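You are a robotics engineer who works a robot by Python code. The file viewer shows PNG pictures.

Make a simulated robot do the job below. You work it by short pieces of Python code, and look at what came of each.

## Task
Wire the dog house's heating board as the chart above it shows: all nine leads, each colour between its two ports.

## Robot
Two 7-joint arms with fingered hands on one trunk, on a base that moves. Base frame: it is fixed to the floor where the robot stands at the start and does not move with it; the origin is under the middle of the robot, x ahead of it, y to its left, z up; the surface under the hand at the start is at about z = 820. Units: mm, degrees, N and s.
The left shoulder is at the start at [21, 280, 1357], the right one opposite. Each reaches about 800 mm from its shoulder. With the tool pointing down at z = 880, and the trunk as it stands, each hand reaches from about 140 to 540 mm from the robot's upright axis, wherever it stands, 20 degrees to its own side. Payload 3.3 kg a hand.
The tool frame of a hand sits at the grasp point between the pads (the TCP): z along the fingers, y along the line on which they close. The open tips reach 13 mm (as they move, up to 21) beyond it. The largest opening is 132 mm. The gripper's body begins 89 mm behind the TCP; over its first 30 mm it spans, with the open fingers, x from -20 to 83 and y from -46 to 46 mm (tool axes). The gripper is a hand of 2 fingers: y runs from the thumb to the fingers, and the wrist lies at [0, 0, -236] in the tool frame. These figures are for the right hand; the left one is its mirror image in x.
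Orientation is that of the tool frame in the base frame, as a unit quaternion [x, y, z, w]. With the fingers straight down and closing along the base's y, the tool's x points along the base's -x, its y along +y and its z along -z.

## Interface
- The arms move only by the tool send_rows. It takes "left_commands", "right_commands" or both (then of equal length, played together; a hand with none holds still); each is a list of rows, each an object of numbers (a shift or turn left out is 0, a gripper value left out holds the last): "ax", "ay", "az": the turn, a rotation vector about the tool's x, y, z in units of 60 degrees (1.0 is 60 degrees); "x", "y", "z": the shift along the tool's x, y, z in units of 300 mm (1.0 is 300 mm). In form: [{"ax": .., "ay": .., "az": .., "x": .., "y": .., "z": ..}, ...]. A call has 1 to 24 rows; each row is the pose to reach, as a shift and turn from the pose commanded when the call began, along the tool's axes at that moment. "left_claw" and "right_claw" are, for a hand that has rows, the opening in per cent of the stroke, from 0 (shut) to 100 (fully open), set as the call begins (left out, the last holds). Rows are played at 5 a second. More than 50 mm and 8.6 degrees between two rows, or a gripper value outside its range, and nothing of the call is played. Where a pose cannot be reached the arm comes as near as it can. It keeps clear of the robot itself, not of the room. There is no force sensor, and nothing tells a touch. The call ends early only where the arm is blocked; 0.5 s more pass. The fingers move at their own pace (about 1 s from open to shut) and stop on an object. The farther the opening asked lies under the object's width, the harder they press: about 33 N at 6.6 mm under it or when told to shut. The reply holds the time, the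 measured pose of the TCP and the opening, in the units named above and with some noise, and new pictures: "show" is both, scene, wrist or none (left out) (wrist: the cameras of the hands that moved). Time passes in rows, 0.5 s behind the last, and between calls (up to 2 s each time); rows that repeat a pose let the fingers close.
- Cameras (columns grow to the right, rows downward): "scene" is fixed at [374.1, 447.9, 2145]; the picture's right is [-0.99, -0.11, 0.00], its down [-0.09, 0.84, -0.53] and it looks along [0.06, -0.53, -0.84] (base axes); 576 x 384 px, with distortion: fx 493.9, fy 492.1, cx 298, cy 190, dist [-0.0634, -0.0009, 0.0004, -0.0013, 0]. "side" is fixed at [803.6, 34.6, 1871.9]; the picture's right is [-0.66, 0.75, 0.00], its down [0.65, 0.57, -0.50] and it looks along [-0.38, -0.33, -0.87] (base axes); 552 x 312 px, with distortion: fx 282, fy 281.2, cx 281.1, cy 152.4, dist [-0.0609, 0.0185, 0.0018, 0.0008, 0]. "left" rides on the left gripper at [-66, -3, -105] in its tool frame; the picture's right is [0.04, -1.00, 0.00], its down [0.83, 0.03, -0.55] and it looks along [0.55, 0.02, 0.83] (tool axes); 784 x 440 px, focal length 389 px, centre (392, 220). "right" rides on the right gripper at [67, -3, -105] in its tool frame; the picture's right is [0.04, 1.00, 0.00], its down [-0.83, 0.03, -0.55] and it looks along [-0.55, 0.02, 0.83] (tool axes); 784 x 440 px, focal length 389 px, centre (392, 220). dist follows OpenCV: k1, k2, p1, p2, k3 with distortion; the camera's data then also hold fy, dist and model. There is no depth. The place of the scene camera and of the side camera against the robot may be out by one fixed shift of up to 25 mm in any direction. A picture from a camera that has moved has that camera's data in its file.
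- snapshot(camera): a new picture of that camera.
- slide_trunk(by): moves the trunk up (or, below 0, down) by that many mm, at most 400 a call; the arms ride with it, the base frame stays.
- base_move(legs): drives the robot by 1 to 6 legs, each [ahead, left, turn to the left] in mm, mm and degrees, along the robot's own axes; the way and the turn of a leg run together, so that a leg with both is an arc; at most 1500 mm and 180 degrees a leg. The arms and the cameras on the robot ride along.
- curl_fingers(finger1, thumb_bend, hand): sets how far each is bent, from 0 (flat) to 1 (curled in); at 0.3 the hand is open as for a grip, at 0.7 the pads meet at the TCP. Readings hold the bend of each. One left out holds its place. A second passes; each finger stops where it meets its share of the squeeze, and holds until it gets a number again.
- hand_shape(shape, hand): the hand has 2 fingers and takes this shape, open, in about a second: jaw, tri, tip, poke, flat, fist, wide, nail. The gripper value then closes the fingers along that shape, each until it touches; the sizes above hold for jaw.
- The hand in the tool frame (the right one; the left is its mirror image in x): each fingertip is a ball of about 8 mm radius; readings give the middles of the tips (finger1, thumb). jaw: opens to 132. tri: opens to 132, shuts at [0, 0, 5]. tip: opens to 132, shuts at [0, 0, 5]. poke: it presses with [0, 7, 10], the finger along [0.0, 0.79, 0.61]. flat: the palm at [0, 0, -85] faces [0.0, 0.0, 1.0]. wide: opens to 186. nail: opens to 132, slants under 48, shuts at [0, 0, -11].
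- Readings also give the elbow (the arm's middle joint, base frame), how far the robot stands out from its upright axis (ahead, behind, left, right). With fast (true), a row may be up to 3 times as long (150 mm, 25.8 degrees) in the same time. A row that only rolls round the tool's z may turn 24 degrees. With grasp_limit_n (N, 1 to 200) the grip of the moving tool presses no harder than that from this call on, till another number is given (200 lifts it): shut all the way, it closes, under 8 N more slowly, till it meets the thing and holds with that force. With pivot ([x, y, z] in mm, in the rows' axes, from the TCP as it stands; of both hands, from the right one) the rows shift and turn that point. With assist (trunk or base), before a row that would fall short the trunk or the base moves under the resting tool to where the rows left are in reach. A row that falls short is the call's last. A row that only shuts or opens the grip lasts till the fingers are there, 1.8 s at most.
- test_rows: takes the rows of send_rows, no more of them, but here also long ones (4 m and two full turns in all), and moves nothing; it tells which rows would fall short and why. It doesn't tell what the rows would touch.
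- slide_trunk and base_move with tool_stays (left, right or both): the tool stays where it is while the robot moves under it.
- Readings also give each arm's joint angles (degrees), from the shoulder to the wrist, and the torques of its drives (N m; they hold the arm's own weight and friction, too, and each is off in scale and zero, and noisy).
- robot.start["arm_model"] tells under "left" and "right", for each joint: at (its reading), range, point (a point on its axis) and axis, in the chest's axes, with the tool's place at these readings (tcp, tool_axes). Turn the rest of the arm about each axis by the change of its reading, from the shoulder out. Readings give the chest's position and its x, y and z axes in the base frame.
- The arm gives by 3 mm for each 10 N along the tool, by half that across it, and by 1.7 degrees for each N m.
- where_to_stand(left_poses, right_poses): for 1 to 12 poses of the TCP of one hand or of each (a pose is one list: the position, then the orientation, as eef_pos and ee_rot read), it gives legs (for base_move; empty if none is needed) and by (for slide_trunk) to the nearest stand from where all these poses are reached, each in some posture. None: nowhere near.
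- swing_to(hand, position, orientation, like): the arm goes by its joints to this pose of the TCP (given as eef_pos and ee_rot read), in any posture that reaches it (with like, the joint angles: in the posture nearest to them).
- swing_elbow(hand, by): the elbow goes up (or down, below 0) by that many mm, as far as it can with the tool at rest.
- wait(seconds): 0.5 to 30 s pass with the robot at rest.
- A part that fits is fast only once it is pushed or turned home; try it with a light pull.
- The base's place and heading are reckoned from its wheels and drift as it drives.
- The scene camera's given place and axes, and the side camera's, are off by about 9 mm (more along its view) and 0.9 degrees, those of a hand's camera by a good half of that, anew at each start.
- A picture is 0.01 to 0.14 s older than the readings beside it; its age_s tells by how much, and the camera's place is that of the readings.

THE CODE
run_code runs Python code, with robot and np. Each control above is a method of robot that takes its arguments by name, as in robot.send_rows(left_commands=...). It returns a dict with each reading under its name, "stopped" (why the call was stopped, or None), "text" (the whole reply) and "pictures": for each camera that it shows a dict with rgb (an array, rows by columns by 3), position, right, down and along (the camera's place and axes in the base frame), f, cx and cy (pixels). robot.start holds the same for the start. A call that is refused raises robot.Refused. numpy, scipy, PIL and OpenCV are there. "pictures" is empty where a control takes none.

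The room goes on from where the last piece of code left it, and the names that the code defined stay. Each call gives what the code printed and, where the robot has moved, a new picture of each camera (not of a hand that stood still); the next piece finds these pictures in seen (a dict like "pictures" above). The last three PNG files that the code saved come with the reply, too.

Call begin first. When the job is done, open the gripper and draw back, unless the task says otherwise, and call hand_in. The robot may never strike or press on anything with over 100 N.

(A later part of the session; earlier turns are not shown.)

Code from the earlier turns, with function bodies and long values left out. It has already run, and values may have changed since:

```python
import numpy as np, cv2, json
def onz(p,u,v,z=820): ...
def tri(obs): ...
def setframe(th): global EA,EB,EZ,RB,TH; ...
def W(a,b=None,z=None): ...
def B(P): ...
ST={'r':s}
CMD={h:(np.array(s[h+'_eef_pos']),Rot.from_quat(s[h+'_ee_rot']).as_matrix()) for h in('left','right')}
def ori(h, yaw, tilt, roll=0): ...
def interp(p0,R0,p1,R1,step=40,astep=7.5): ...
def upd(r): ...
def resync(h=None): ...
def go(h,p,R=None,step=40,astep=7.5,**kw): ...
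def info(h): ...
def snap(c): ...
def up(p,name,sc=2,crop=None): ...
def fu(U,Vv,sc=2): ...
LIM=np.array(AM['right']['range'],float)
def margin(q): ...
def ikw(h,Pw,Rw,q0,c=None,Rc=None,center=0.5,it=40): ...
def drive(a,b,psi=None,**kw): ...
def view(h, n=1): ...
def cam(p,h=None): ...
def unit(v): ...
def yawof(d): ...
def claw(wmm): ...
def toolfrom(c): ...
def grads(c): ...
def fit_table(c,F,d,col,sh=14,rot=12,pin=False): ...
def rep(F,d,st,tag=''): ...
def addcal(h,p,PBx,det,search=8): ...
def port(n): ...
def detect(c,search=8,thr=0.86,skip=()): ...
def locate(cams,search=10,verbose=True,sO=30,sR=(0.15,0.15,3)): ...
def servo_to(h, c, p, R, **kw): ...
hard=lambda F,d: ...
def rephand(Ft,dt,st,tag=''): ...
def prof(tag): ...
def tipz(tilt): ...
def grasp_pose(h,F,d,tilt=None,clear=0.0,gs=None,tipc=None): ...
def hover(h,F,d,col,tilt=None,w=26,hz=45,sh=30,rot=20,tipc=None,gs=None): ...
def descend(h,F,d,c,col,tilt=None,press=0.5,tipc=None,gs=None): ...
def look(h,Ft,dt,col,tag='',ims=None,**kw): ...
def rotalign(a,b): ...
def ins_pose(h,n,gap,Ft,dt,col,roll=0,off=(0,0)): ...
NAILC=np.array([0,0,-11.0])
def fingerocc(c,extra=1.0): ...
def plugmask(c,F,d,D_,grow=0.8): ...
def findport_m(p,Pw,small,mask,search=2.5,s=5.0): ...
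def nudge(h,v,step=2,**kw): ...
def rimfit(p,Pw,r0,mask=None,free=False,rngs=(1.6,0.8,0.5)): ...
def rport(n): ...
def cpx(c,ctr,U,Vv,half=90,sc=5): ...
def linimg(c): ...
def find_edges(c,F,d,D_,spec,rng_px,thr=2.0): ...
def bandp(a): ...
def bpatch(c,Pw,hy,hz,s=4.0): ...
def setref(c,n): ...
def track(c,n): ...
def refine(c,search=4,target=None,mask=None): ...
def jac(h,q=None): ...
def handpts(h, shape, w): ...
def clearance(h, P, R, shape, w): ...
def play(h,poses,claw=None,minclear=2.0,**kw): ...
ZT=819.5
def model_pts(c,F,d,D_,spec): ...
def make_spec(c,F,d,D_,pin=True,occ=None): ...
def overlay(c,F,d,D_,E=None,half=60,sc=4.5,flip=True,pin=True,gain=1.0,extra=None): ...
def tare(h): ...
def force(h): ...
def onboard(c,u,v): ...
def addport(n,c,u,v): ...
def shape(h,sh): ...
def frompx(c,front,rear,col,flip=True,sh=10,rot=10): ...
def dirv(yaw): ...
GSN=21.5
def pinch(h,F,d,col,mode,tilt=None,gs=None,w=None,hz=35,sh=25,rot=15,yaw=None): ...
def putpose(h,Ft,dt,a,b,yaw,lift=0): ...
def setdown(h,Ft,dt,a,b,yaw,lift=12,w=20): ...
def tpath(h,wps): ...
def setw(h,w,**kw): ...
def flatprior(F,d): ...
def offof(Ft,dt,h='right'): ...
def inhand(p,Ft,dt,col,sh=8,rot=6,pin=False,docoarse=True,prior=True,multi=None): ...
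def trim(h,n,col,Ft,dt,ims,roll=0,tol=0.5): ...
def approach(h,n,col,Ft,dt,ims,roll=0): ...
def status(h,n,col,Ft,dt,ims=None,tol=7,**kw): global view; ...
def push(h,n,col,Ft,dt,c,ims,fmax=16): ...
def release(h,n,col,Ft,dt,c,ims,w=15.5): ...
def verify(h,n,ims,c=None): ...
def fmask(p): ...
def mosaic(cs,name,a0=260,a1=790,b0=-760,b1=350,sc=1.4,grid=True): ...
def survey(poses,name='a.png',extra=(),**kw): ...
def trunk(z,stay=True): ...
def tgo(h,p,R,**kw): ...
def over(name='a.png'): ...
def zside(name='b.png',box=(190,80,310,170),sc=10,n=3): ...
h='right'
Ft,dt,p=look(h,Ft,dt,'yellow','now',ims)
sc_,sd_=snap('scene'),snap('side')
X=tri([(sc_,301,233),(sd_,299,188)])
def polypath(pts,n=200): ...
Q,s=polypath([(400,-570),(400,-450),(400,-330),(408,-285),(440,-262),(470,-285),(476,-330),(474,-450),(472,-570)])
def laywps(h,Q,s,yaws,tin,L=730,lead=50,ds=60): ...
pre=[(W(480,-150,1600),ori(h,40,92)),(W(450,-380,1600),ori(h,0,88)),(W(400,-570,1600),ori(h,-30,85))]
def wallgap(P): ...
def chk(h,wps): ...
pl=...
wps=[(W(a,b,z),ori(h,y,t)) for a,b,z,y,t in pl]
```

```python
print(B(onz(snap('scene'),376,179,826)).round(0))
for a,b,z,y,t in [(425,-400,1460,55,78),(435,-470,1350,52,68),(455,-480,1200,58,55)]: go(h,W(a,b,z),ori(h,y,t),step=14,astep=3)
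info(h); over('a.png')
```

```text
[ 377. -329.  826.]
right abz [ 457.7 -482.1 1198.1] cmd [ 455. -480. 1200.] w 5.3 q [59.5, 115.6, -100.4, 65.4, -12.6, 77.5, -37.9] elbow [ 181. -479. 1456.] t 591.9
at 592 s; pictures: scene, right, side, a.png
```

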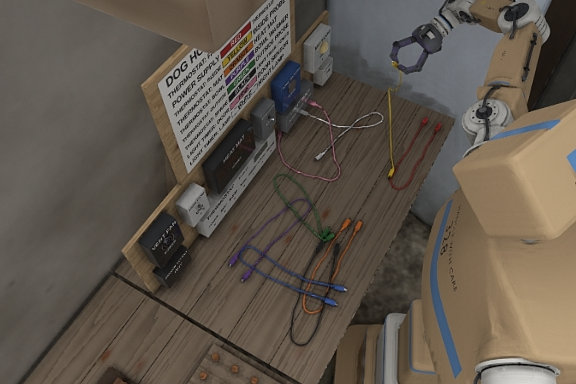

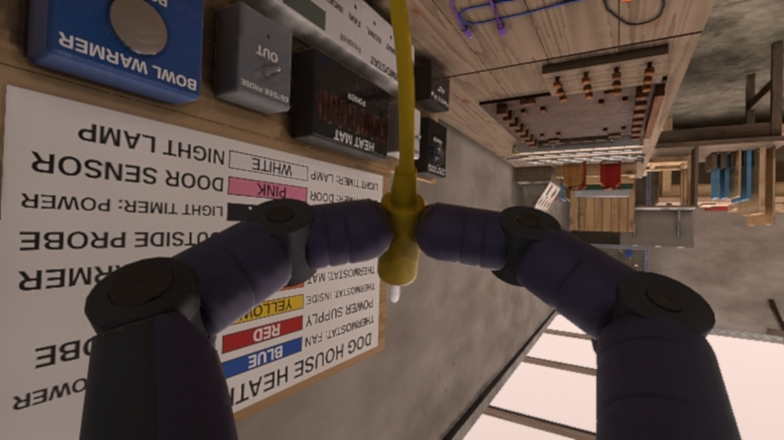

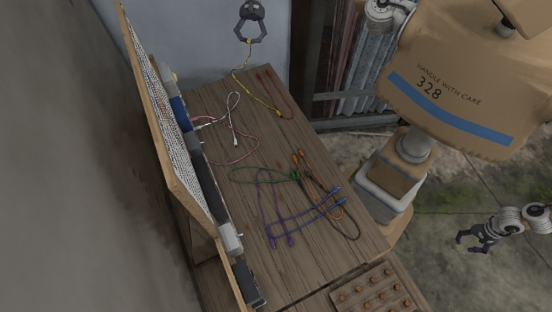

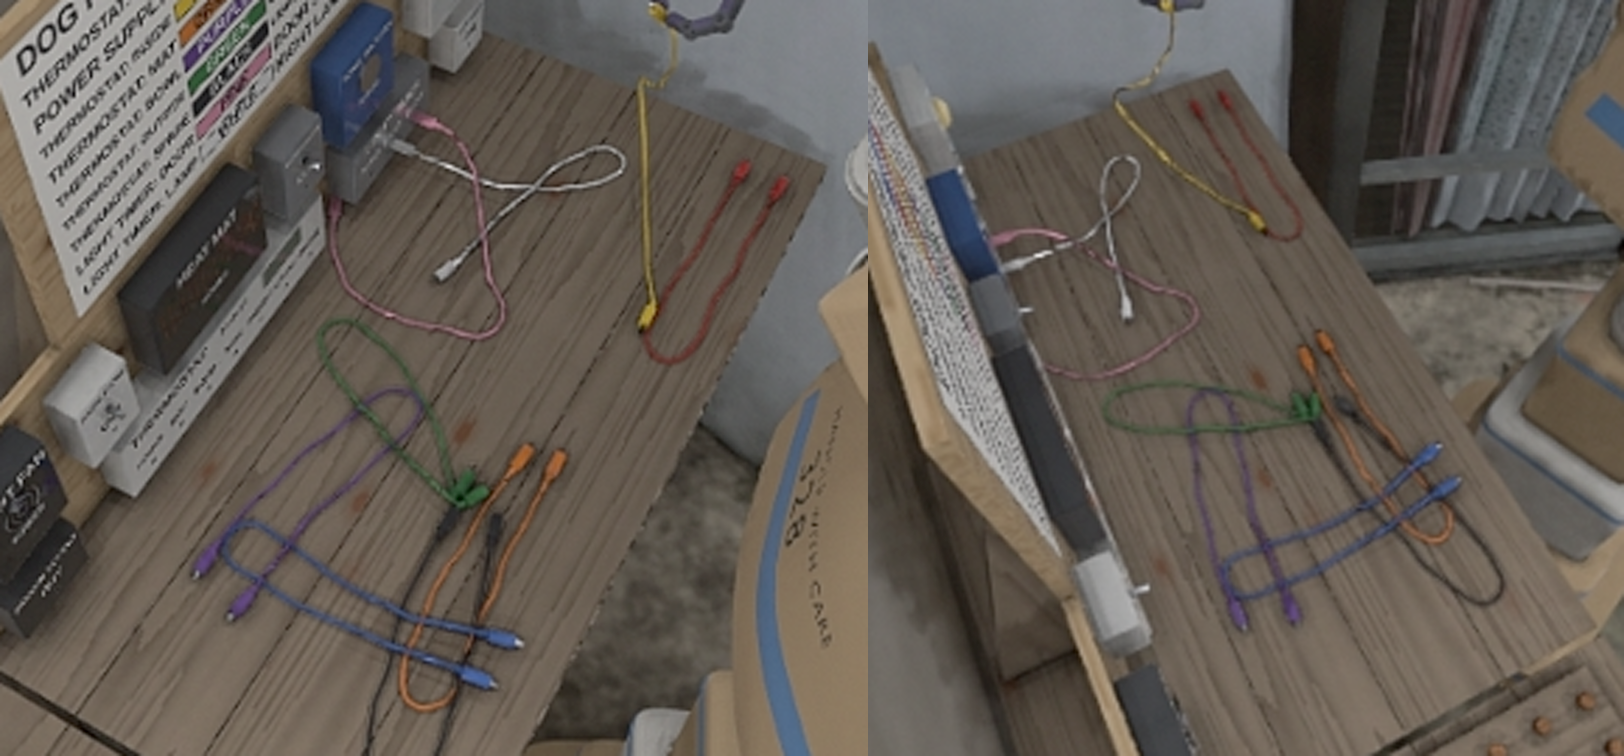

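```python
for a,b,z,y,t in [(460,-430,1050,70,40),(455,-360,930,85,25),(445,-300,870,90,14)]: go(h,W(a,b,z),ori(h,y,t),step=14,astep=3)
info(h); ims=[]; Ft,dt,p=look(h,Ft,dt,'yellow','now',ims); over('a.png')
```

```text
right abz [ 446.2 -299.9  868.8] cmd [ 445. -300.  870.] w 5.3 q [42.7, 73.6, -95.1, 81.2, -31.3, 7.2, -61.4] elbow [ 327. -411. 1330.] t 599.6
now Ft [-20.31  -1.62  -3.71] tilt 1.6 side -0.8 gs 20.5 off [ 0.2 -0.2  6.6] n 77 inl 62 med 0.21 w 5.3
at 600 s; pictures: scene, right, side, a.png
```

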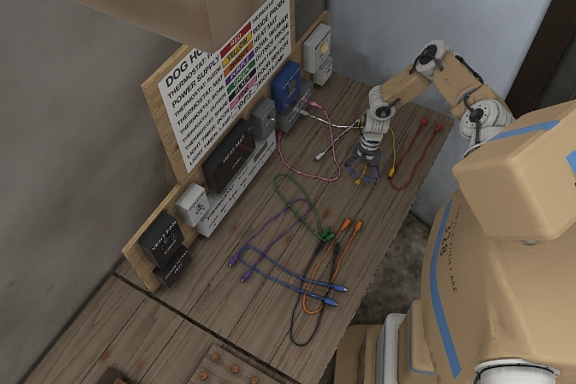

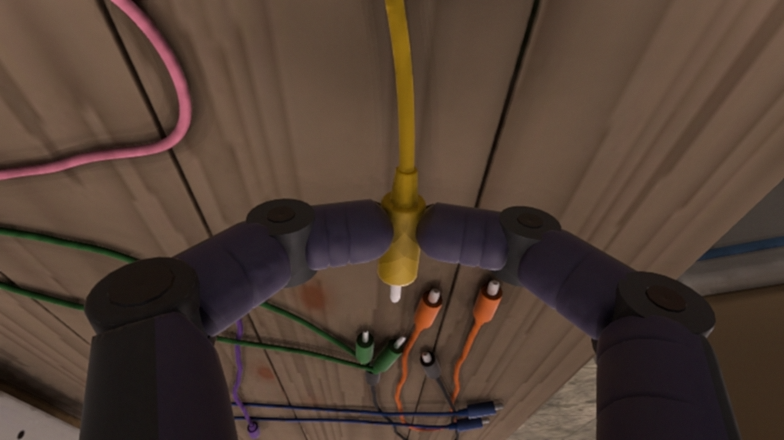

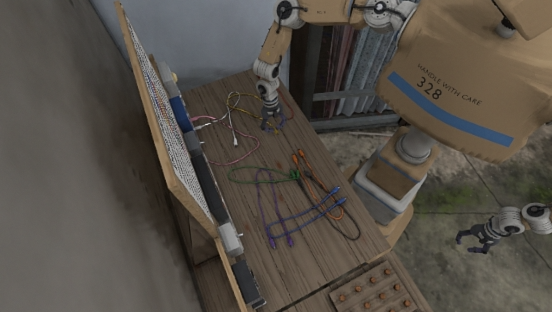

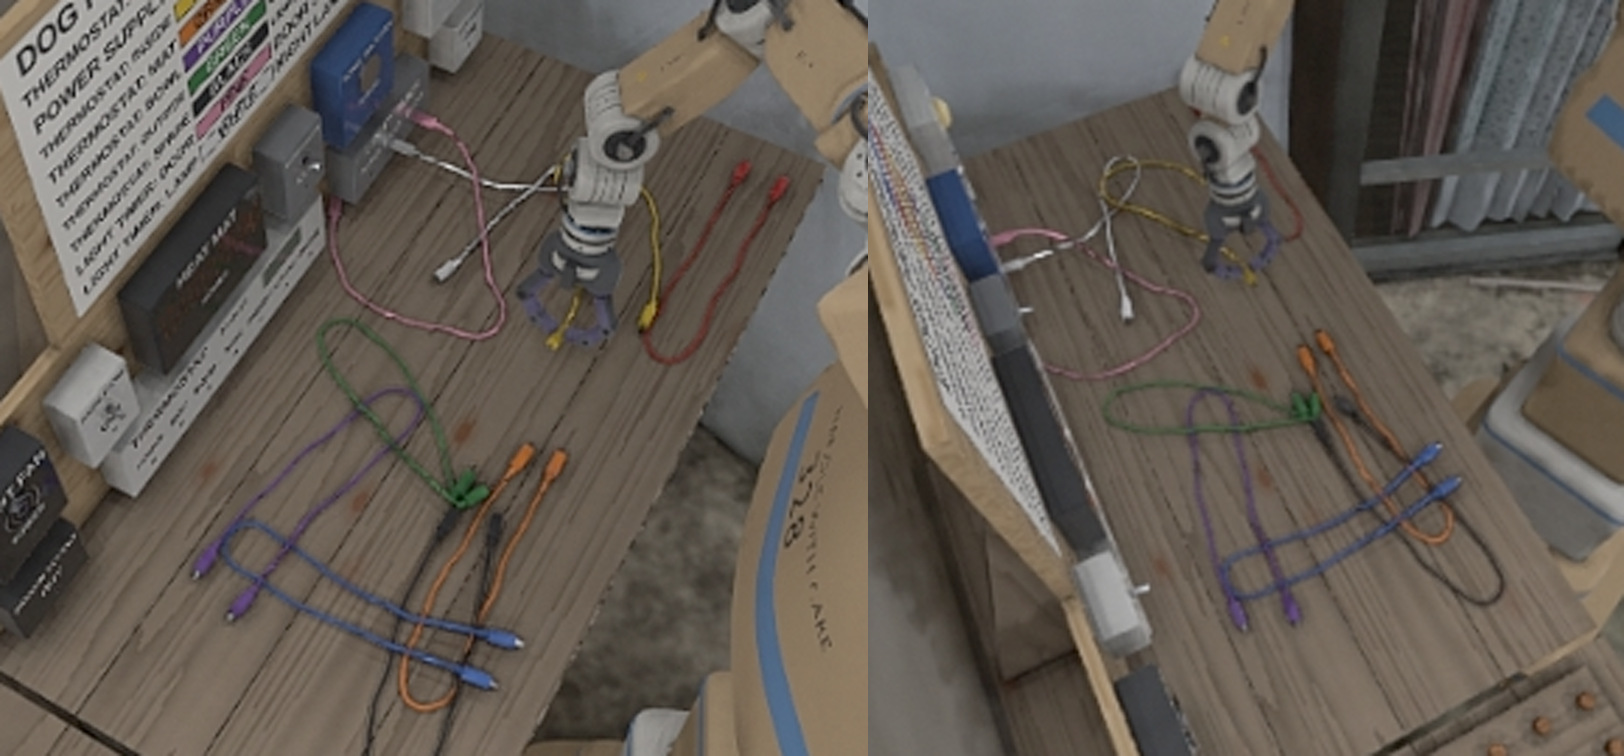

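```python
go(h,W(385,-225,875),ori(h,105,10),step=12,astep=3)
F,d,c=setdown(h,Ft,dt,415,-268,92)
go(h,W(450,-300,1000),ori(h,50,15))
drive(87,-100)
cs=survey([(560,-380,1010,0,5),(560,-560,1010,-10,5)],b0=-760,b1=-100,sc=1.8)
locate(cs)
```

```text
base [  90. -107.] 22.8 [281.0, 311.0, 580.0, 628.0]
locate [7, 4] shift [-0.8 -0.4  0. ] rot [ 0.04 -0.02 -0.03] max res 1.5 O [ 755.2 -264.4  864.1]
at 618 s; pictures: scene, right, left, side, a.png
```

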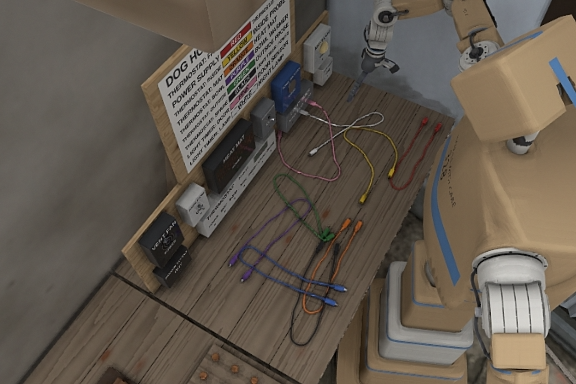

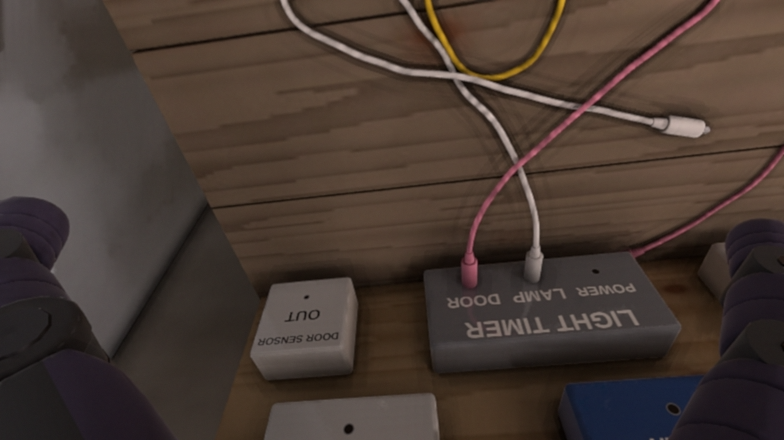

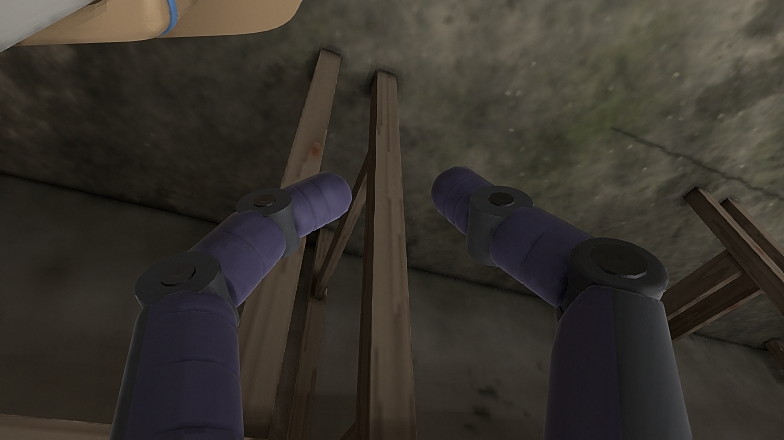

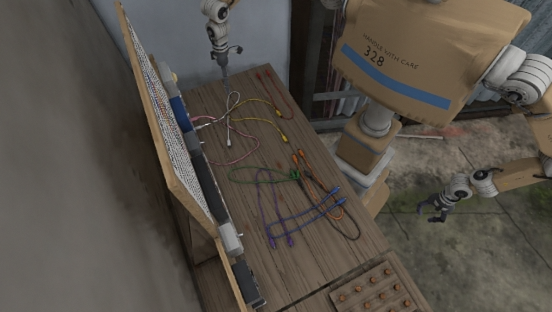

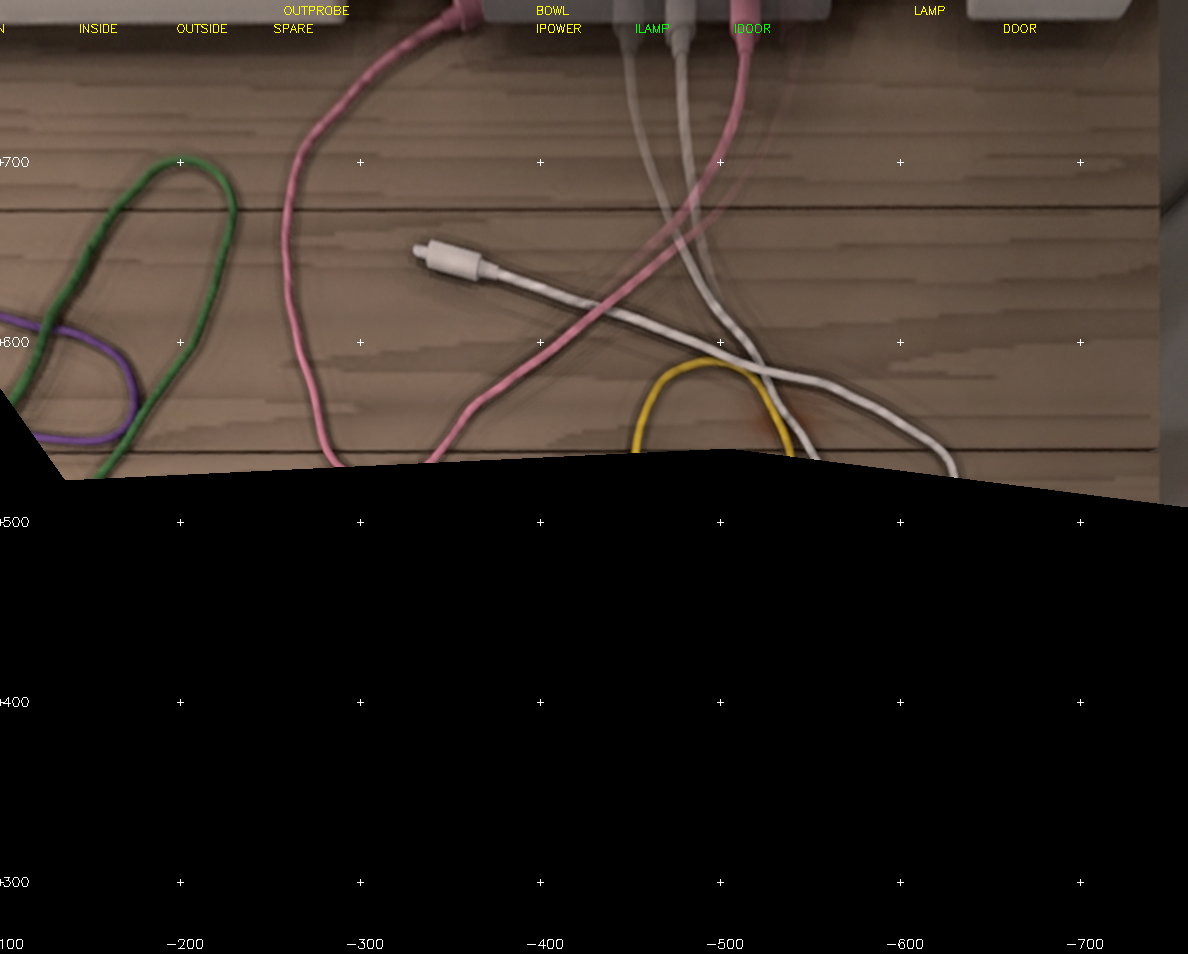

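```python
go(h,W(600,-300,960),ori(h,0,12)); shape(h,'nail'); trunk(1320)
def cordpose(h,a,b,yaw,clear,tilt=12):
    R=ori(h,yaw,tilt); return W(a,b,ZT+tipz(tilt)+clear)-R@NAILC,R
def cordpinch(h,a,b,yaw,w=18,f=8,tilt=12):
    go(h,*cordpose(h,a,b,yaw,30,tilt),claw=claw(w),grasp_limit_n=30)
    c=cam(view(h,2)); servo_to(h,c,*cordpose(h,a,b,yaw,6,tilt),step=10); c=cam(view(h,1)); tare(h)
    servo_to(h,c,*cordpose(h,a,b,yaw,-1.0,tilt),step=4); c=cam(view(h,2)); print('F',force(h).round(0))
    return c
c=cordpinch(h,650,-259,0); up(c,'a.png',1.5)
```

```text
chest z 1318.4
F [ 0. -0. -1.]
at 629 s; pictures: scene, right, left, side, a.png
```

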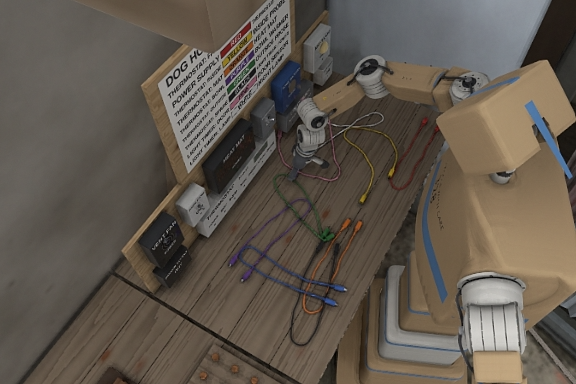

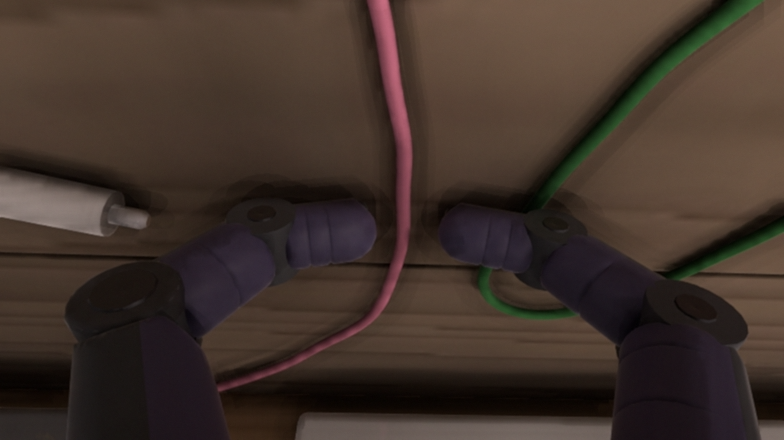

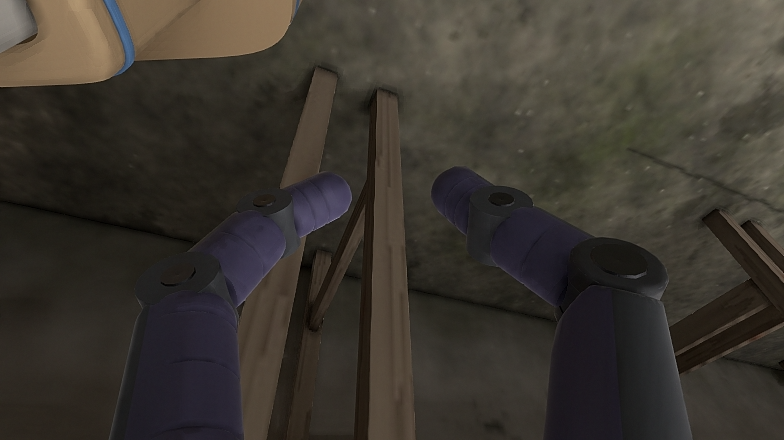

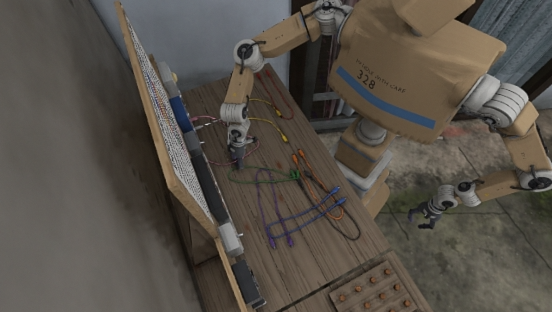

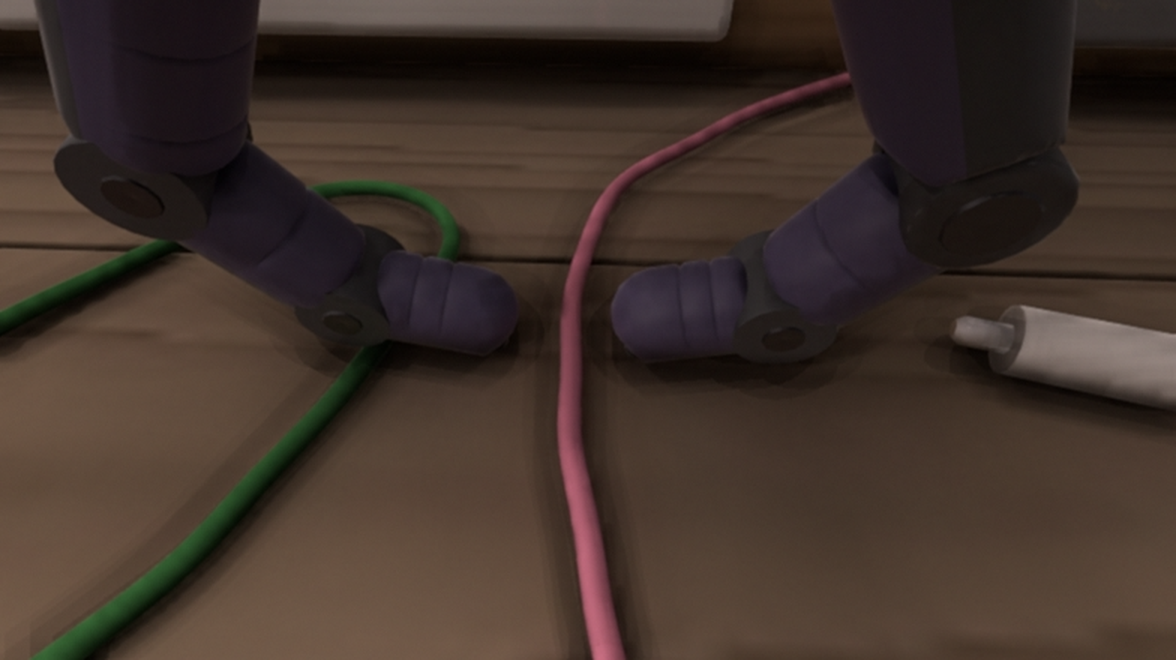

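```python
r=play(h,[CMD[h]]*6,claw=0,grasp_limit_n=8); print(r['right_width'],force(h).round(0))
go(h,CMD[h][0]+EZ*14,step=5); p=view(h,1); print(p['w']); up(p,'a.png',1.2)
```

```text
0.1 [-0. -0. -2.]
0.1
at 631 s; pictures: scene, right, side, a.png
```

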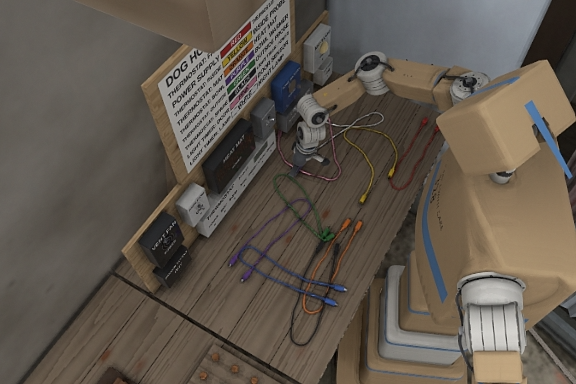

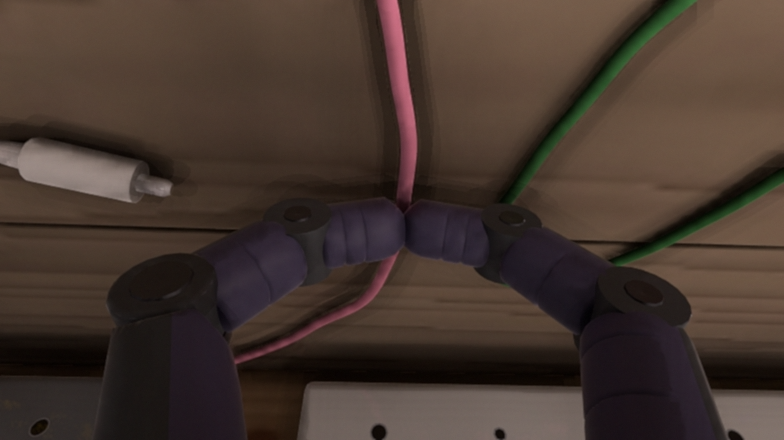

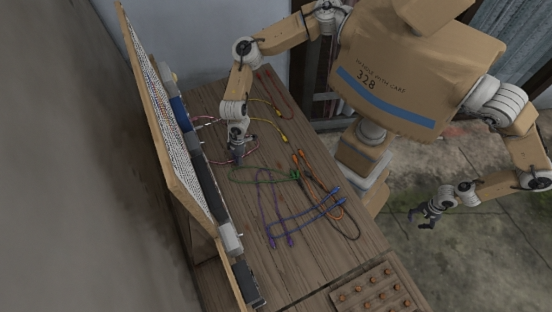

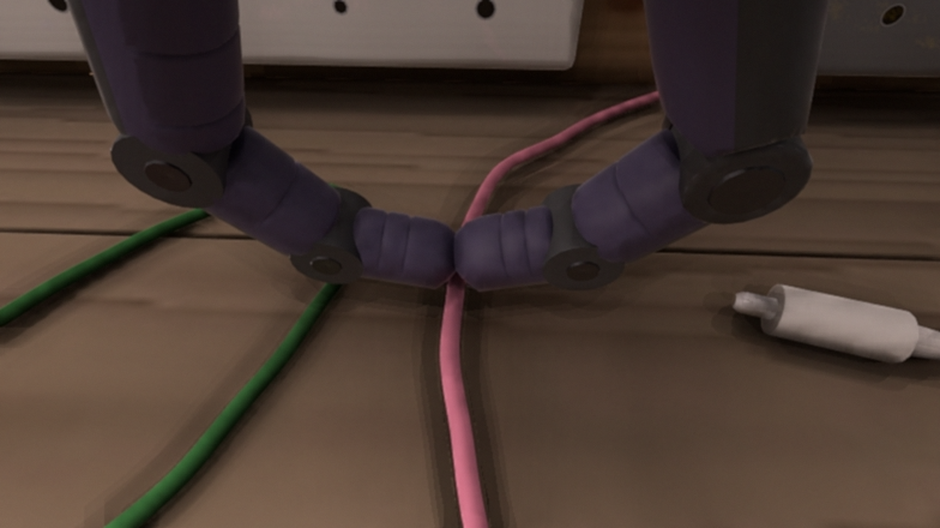

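```python
go(h,CMD[h][0]+W(-60,8,0),step=8); p=view(h,1); print(p['w'],force(h).round(0)); up(p,'a.png',1.2)
```

```text
0.1 [-0.  0. -0.]
at 634 s; pictures: scene, right, side, a.png
```

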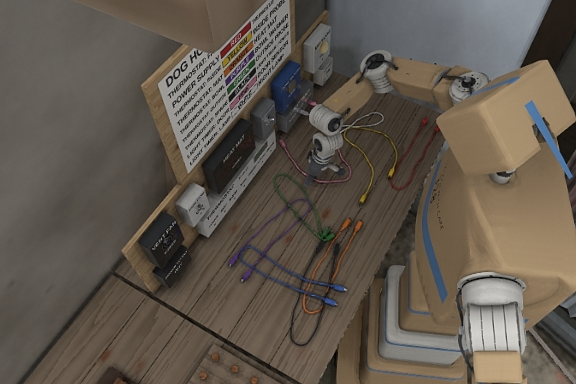

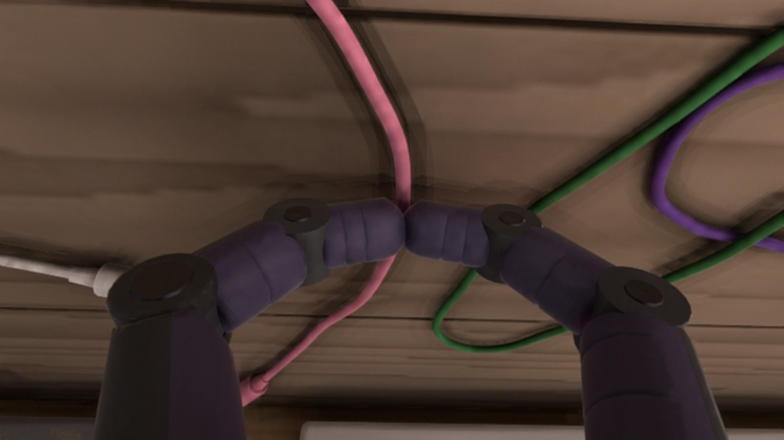

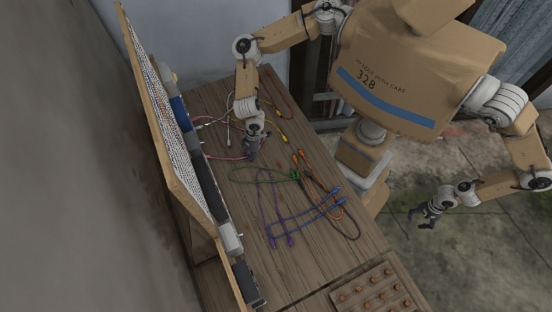

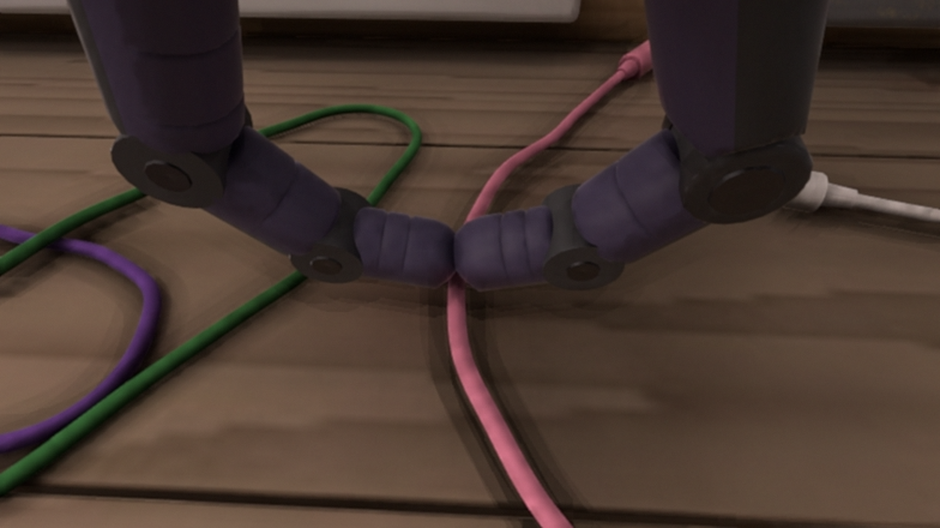

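```python
go(h,CMD[h][0]+W(-85,50,6),step=8); go(h,CMD[h][0]-EZ*16,step=6); play(h,[CMD[h]]*3,claw=claw(20)); go(h,CMD[h][0]+EZ*40,step=12)
go(h,W(640,-260,900),ori(h,-15,15)); c=cam(view(h,2)); up(c,'a.png',2)
```

```text
at 642 s; pictures: scene, right, side, a.png
```

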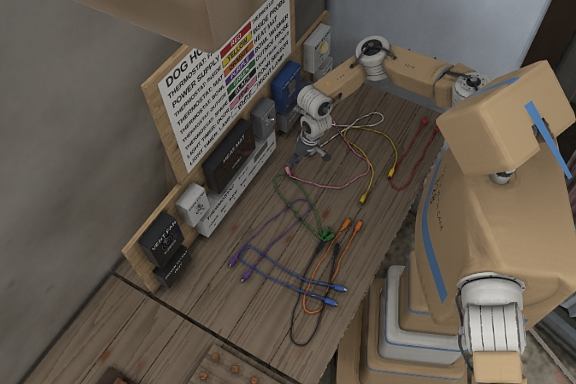

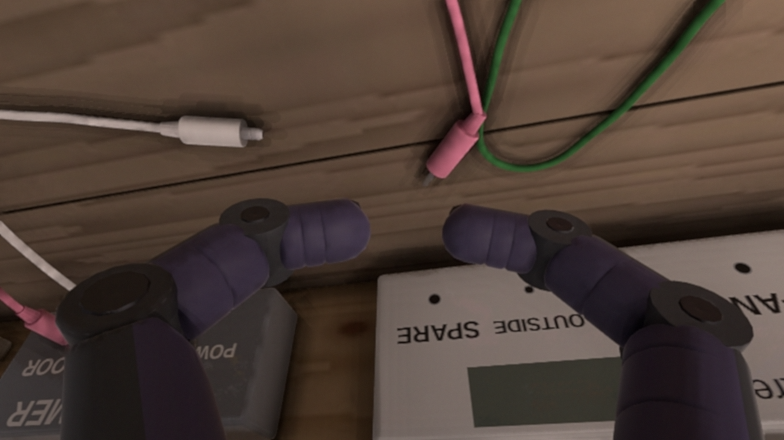

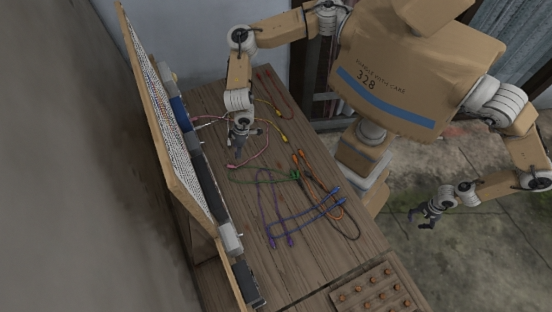

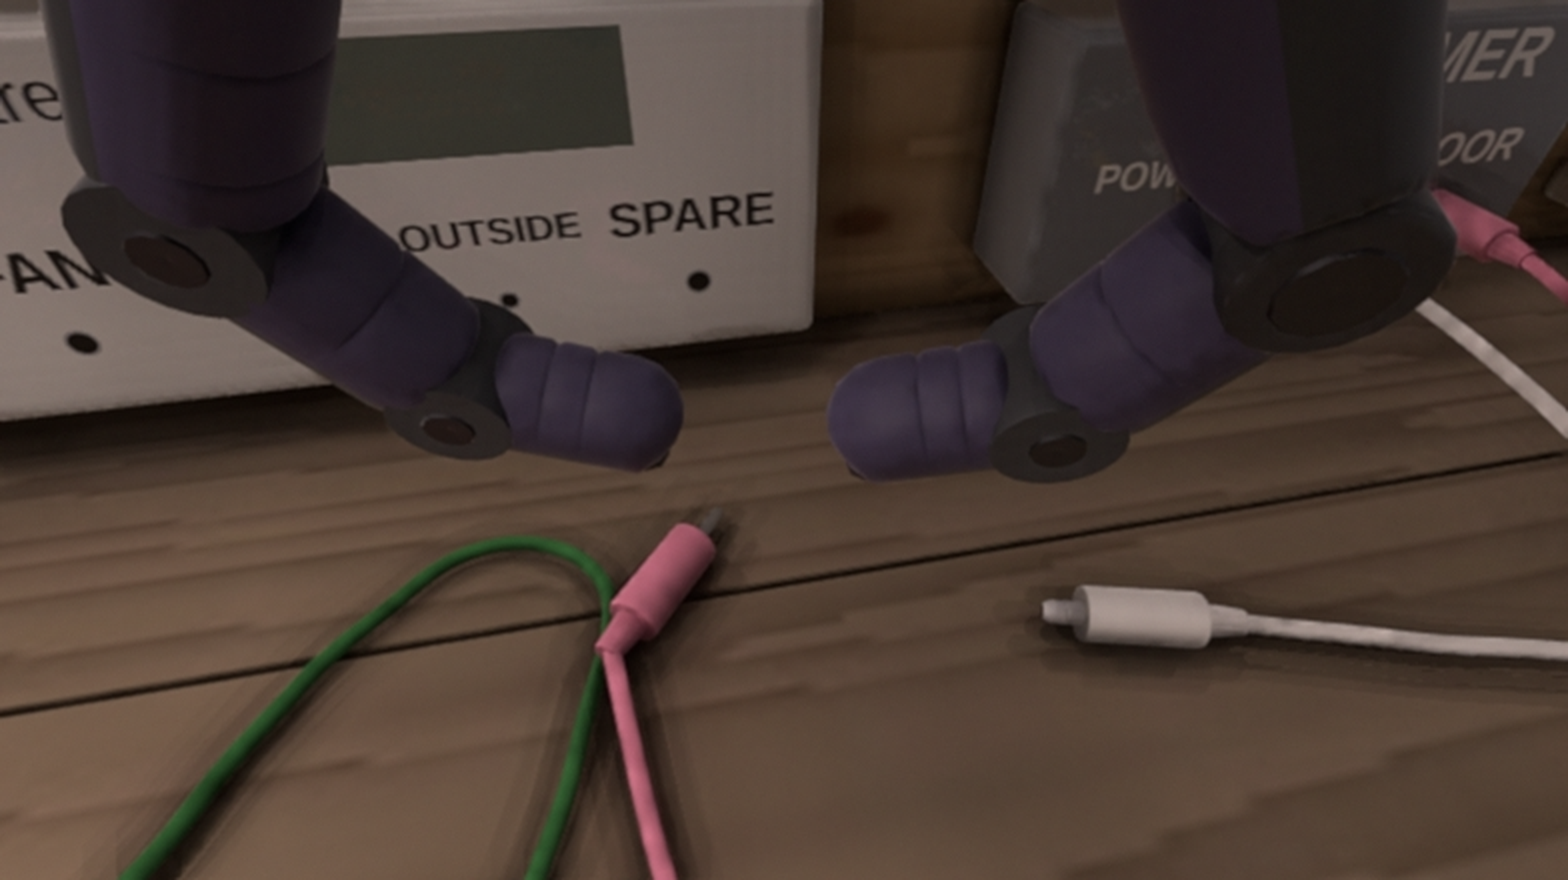

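```python
def pxab(c,U,V,z=ZT+2): return B(onz(c,*fu(U,V),z))[:2]
def cordat(c,p1,p2):
    A,Bb=pxab(c,*p1),pxab(c,*p2); m=(A+Bb)/2; yw=np.degrees(np.arctan2(*(Bb-A)[::-1])); print('cord',m.round(0),round(yw)); return m[0],m[1],yw
def cordgrab(h,a,b,yaw,w=16,f=10,tilt=12,lift=14):
    c=cordpinch(h,a,b,yaw,w,tilt=tilt); play(h,[CMD[h]]*6,claw=0,grasp_limit_n=f); go(h,CMD[h][0]+EZ*lift,step=5); return c
def cordput(h,lift=14,w=18):
    go(h,CMD[h][0]-EZ*(lift-4),step=6); play(h,[CMD[h]]*3,claw=claw(w)); go(h,CMD[h][0]+EZ*40,step=12)
Fp,dp=frompx(c,(697,540),(635,620),'pink')
a_,b_,y_=cordat(c,(300,685),(365,628))
c1=cordgrab(h,a_,b_,y_)
go(h,CMD[h][0]+W(-12,75,0),step=10); cordput(h)
go(h,W(640,-230,900),ori(h,-25,15)); c=cam(view(h,2)); up(c,'a.png',1.5)
```

```text
pink F [ 689.  -252.   826.2] yaw -39.5 pitch 0.9 n 76 inl 72 med 0.06
cord [ 675. -165.] -41
F [ 0. -0. -0.]
OFF 61.2 0.6 ['right hand out of reach, approached as far as the arm can: row 2 (row 2: joint 3 at its end (1 is at the shoulder); short by 6.0 mm and 0.0 degrees)', "right joints allow a turn about the tool's z of: [60.0, -280.0]"]
Traceback (most recent call last):
  File "code100", line 11, in <module>
    go(h,CMD[h][0]+W(-12,75,0),step=10); cordput(h)
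    ~~^^^^^^^^^^^^^^^^^^^^^^^^^^^^^^^^^
  File "code5", line 26, in go
    return play(h,interp(p0,R0,np.array(p,float),R,step,astep),**kw)
  File "code58", line 7, in play
    return _play(h,poses,claw,**kw)
  File "code56", line 16, in play
    if r.get('stopped') or e>12 or ea>5: raise RuntimeError('move fell short')
                                         ^^^^^^^^^^^^^^^^^^^^^^^^^^^^^^^^^^^^^
RuntimeError: move fell short
at 651 s; pictures: scene, right, side
```

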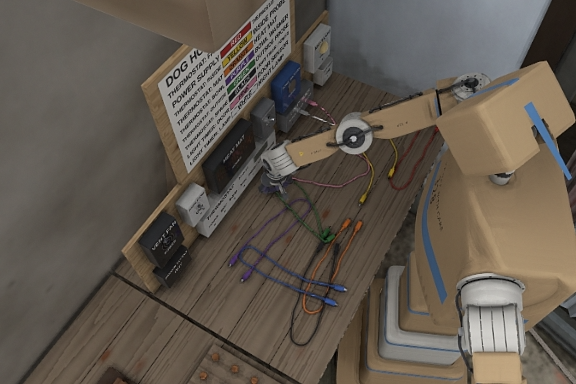

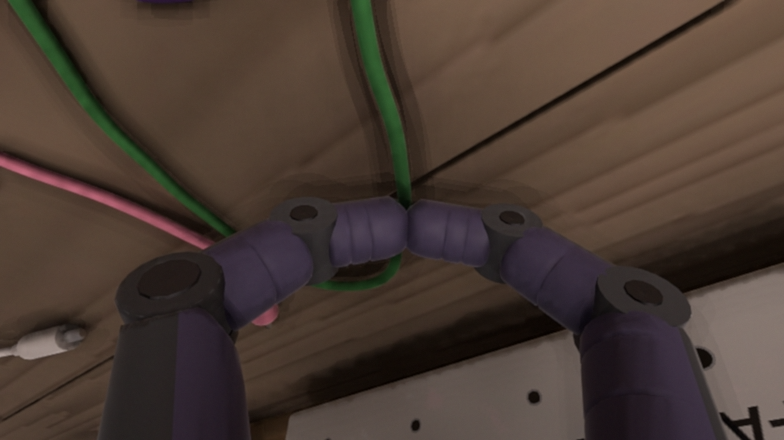

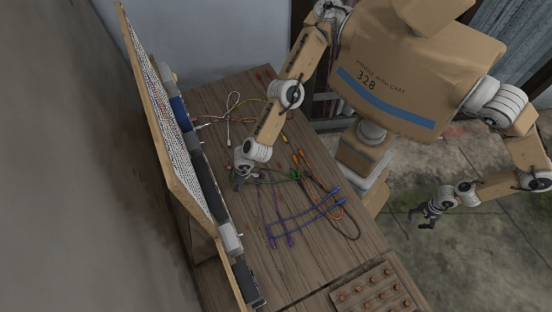

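```python
resync(); info(h); print(LIM.T)
P0=CMD[h][0]
for y,t,da,db in [(-15,20,-20,60),(0,25,-20,60),(-20,25,-30,50)]:
    R=ori(h,y,t); G=P0+CMD[h][1]@NAILC+W(da,db,2); print(y,t,tpath(h,[(G-R@NAILC,R)]))
```

```text
right abz [ 674.3 -154.2  833. ] cmd [ 674.3 -154.2  833. ] w 0.2 q [71.9, -5.8, -146.3, 16.5, -51.5, 29.4, 109.2] elbow [ 444. -206. 1207.] t 651.4
[[ -66.  -23. -147.    2.  -84. -115. -172.]
 [ 170.  147.  147.  144.   84.  115.  172.]]
-15 20 every row is in reach
0 25 every row is in reach
-20 25 every row is in reach
at 652 s; pictures: scene, side
```

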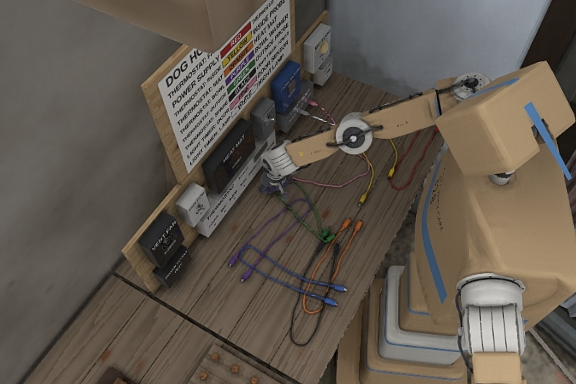

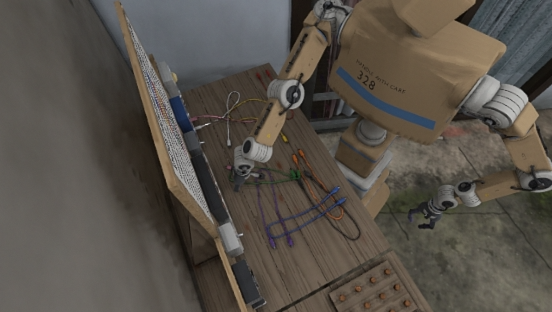

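```python
trunk(1280); info(h)
R=ori(h,-18,22); G=CMD[h][0]+CMD[h][1]@NAILC+W(-18,62,3); go(h,G-R@NAILC,R,step=10,astep=4); cordput(h); info(h)
go(h,W(640,-230,900),ori(h,-25,20)); c=cam(view(h,2)); up(c,'a.png',1.5); info(h)
```

```text
chest z 1279.0
right abz [ 674.3 -153.9  832.5] cmd [ 674.3 -153.9  832.5] w 0.2 q [72.9, -8.2, -120.7, 1.9, -67.7, 14.4, 83.5] elbow [ 439. -186. 1179.] t 653.4
right abz [657.6 -92.1 866.8] cmd [658.5 -91.7 866.1] w 17.9 q [76.4, 5.0, -94.8, 48.3, -73.4, -28.4, 83.3] elbow [ 478. -239. 1210.] t 659.6
right abz [ 639.6 -230.4  901. ] cmd [ 640. -230.  900.] w 17.9 q [89.6, 31.7, -110.0, 89.9, -74.9, -20.1, 107.2] elbow [ 510. -370. 1267.] t 662.2
at 662 s; pictures: scene, right, left, side, a.png
```

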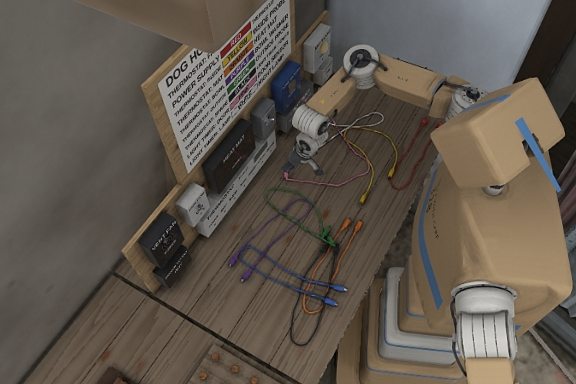

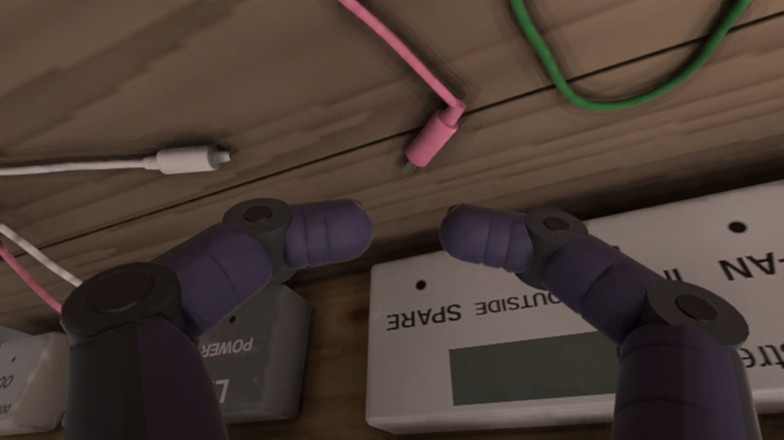

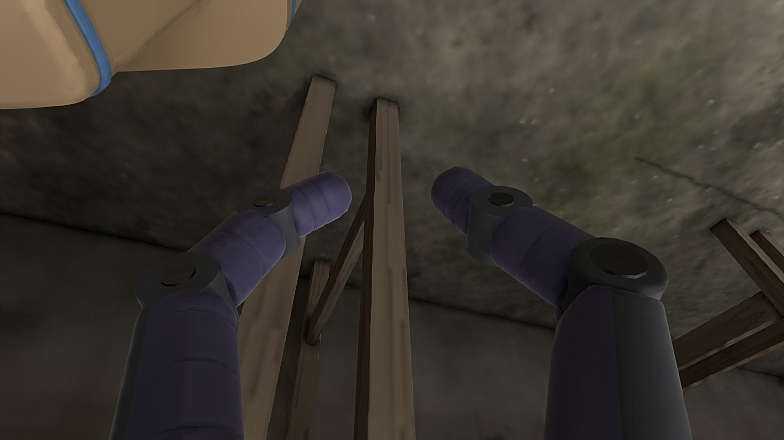

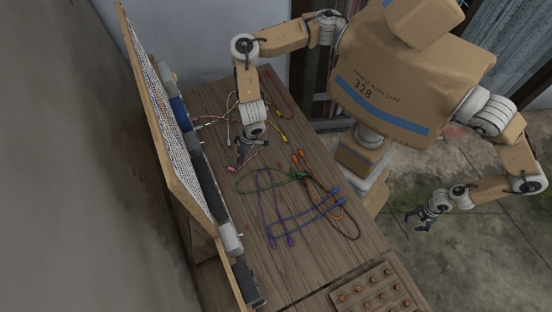

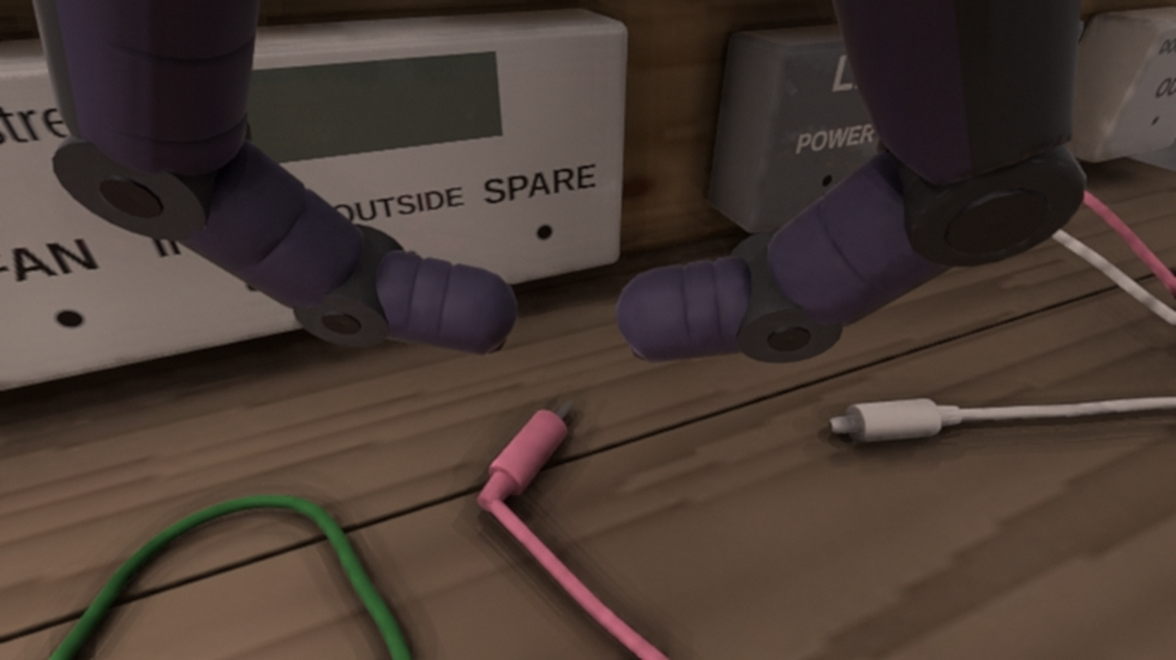

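```python
print(B(ST['r']['chest position']).round(0),ST['r']['chest axes'])
F,d=frompx(c,(552*4/3,422*4/3),(507*4/3,478*4/3),'pink')
G,R=grasp_pose(h,F,d,28,0,gs=GSN,tipc=NAILC); chk(h,[(G+EZ*35,R),(G,R)])
Ft0=np.array([-19.,-1,4.5]); dt0=unit([-np.cos(np.radians(28)),0,np.sin(np.radians(28))])
chk(h,[(W(600,-450,950),ori(h,-10,28)),(W(660,-660,900),ori(h,0,28)),ins_pose(h,'DOOR',-13,Ft0,dt0,'pink')])
chk(h,[(W(600,-450,1000),ori(h,-10,28)),(W(660,-620,1010),ori(h,0,28)),ins_pose(h,'LAMP',-10,Ft0,dt0,'white')])
```

```text
[  93.  -99. 1277.] [[0.9999, -0.0045, -0.0115], [0.0045, 1.0, -0.0005], [0.0115, 0.0005, 0.9999]]
pink F [ 688.6 -241.2  826.2] yaw -51.9 pitch 1.3 n 92 inl 87 med 0.09
[ 679. -228.  856.] e 0.0 m 7 [  80.   11. -112.   46.  -76.  -17.  115.] elbow [ 488. -263. 1213.] wall 527 676
[ 679. -228.  821.] e 0.0 m 12 [  74.    7. -113.   36.  -71.  -17.  110.] elbow [ 475. -248. 1186.] wall 538 676
every row is in reach
[ 600. -450.  950.] e 0.0 m 19 [  94.   88. -108.  122.  -64.  -33.   62.] elbow [ 363. -597. 1274.] wall 172 365
[ 660. -660.  900.] e 0.0 m 39 [  73.   91. -107.   68.  -29.   10.    9.] elbow [ 345. -607. 1266.] wall 158 158
[ 737. -669.  859.] e 2.6 m 10 [  56.   59. -128.   13.    0.   41.   39.] elbow [ 428. -515. 1171.] wall 268 169
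every row is in reach
[ 600. -450. 1000.] e 0.0 m 5 [ 106.   88. -107.  126.  -78.  -26.   68.] elbow [ 361. -599. 1282.] wall 170 365
[ 660. -620. 1010.] e 0.0 m 20 [ 97.  98. -95.  82. -63.  -4.   6.] elbow [ 316. -619. 1277.] wall 139 197
[ 738. -619.  979.] e 0.0 m 29 [ 88.  79. -97.  54. -54.   6.   0.] elbow [ 399. -573. 1274.] wall 205 217
every row is in reach
at 662 s; pictures: scene, side
```

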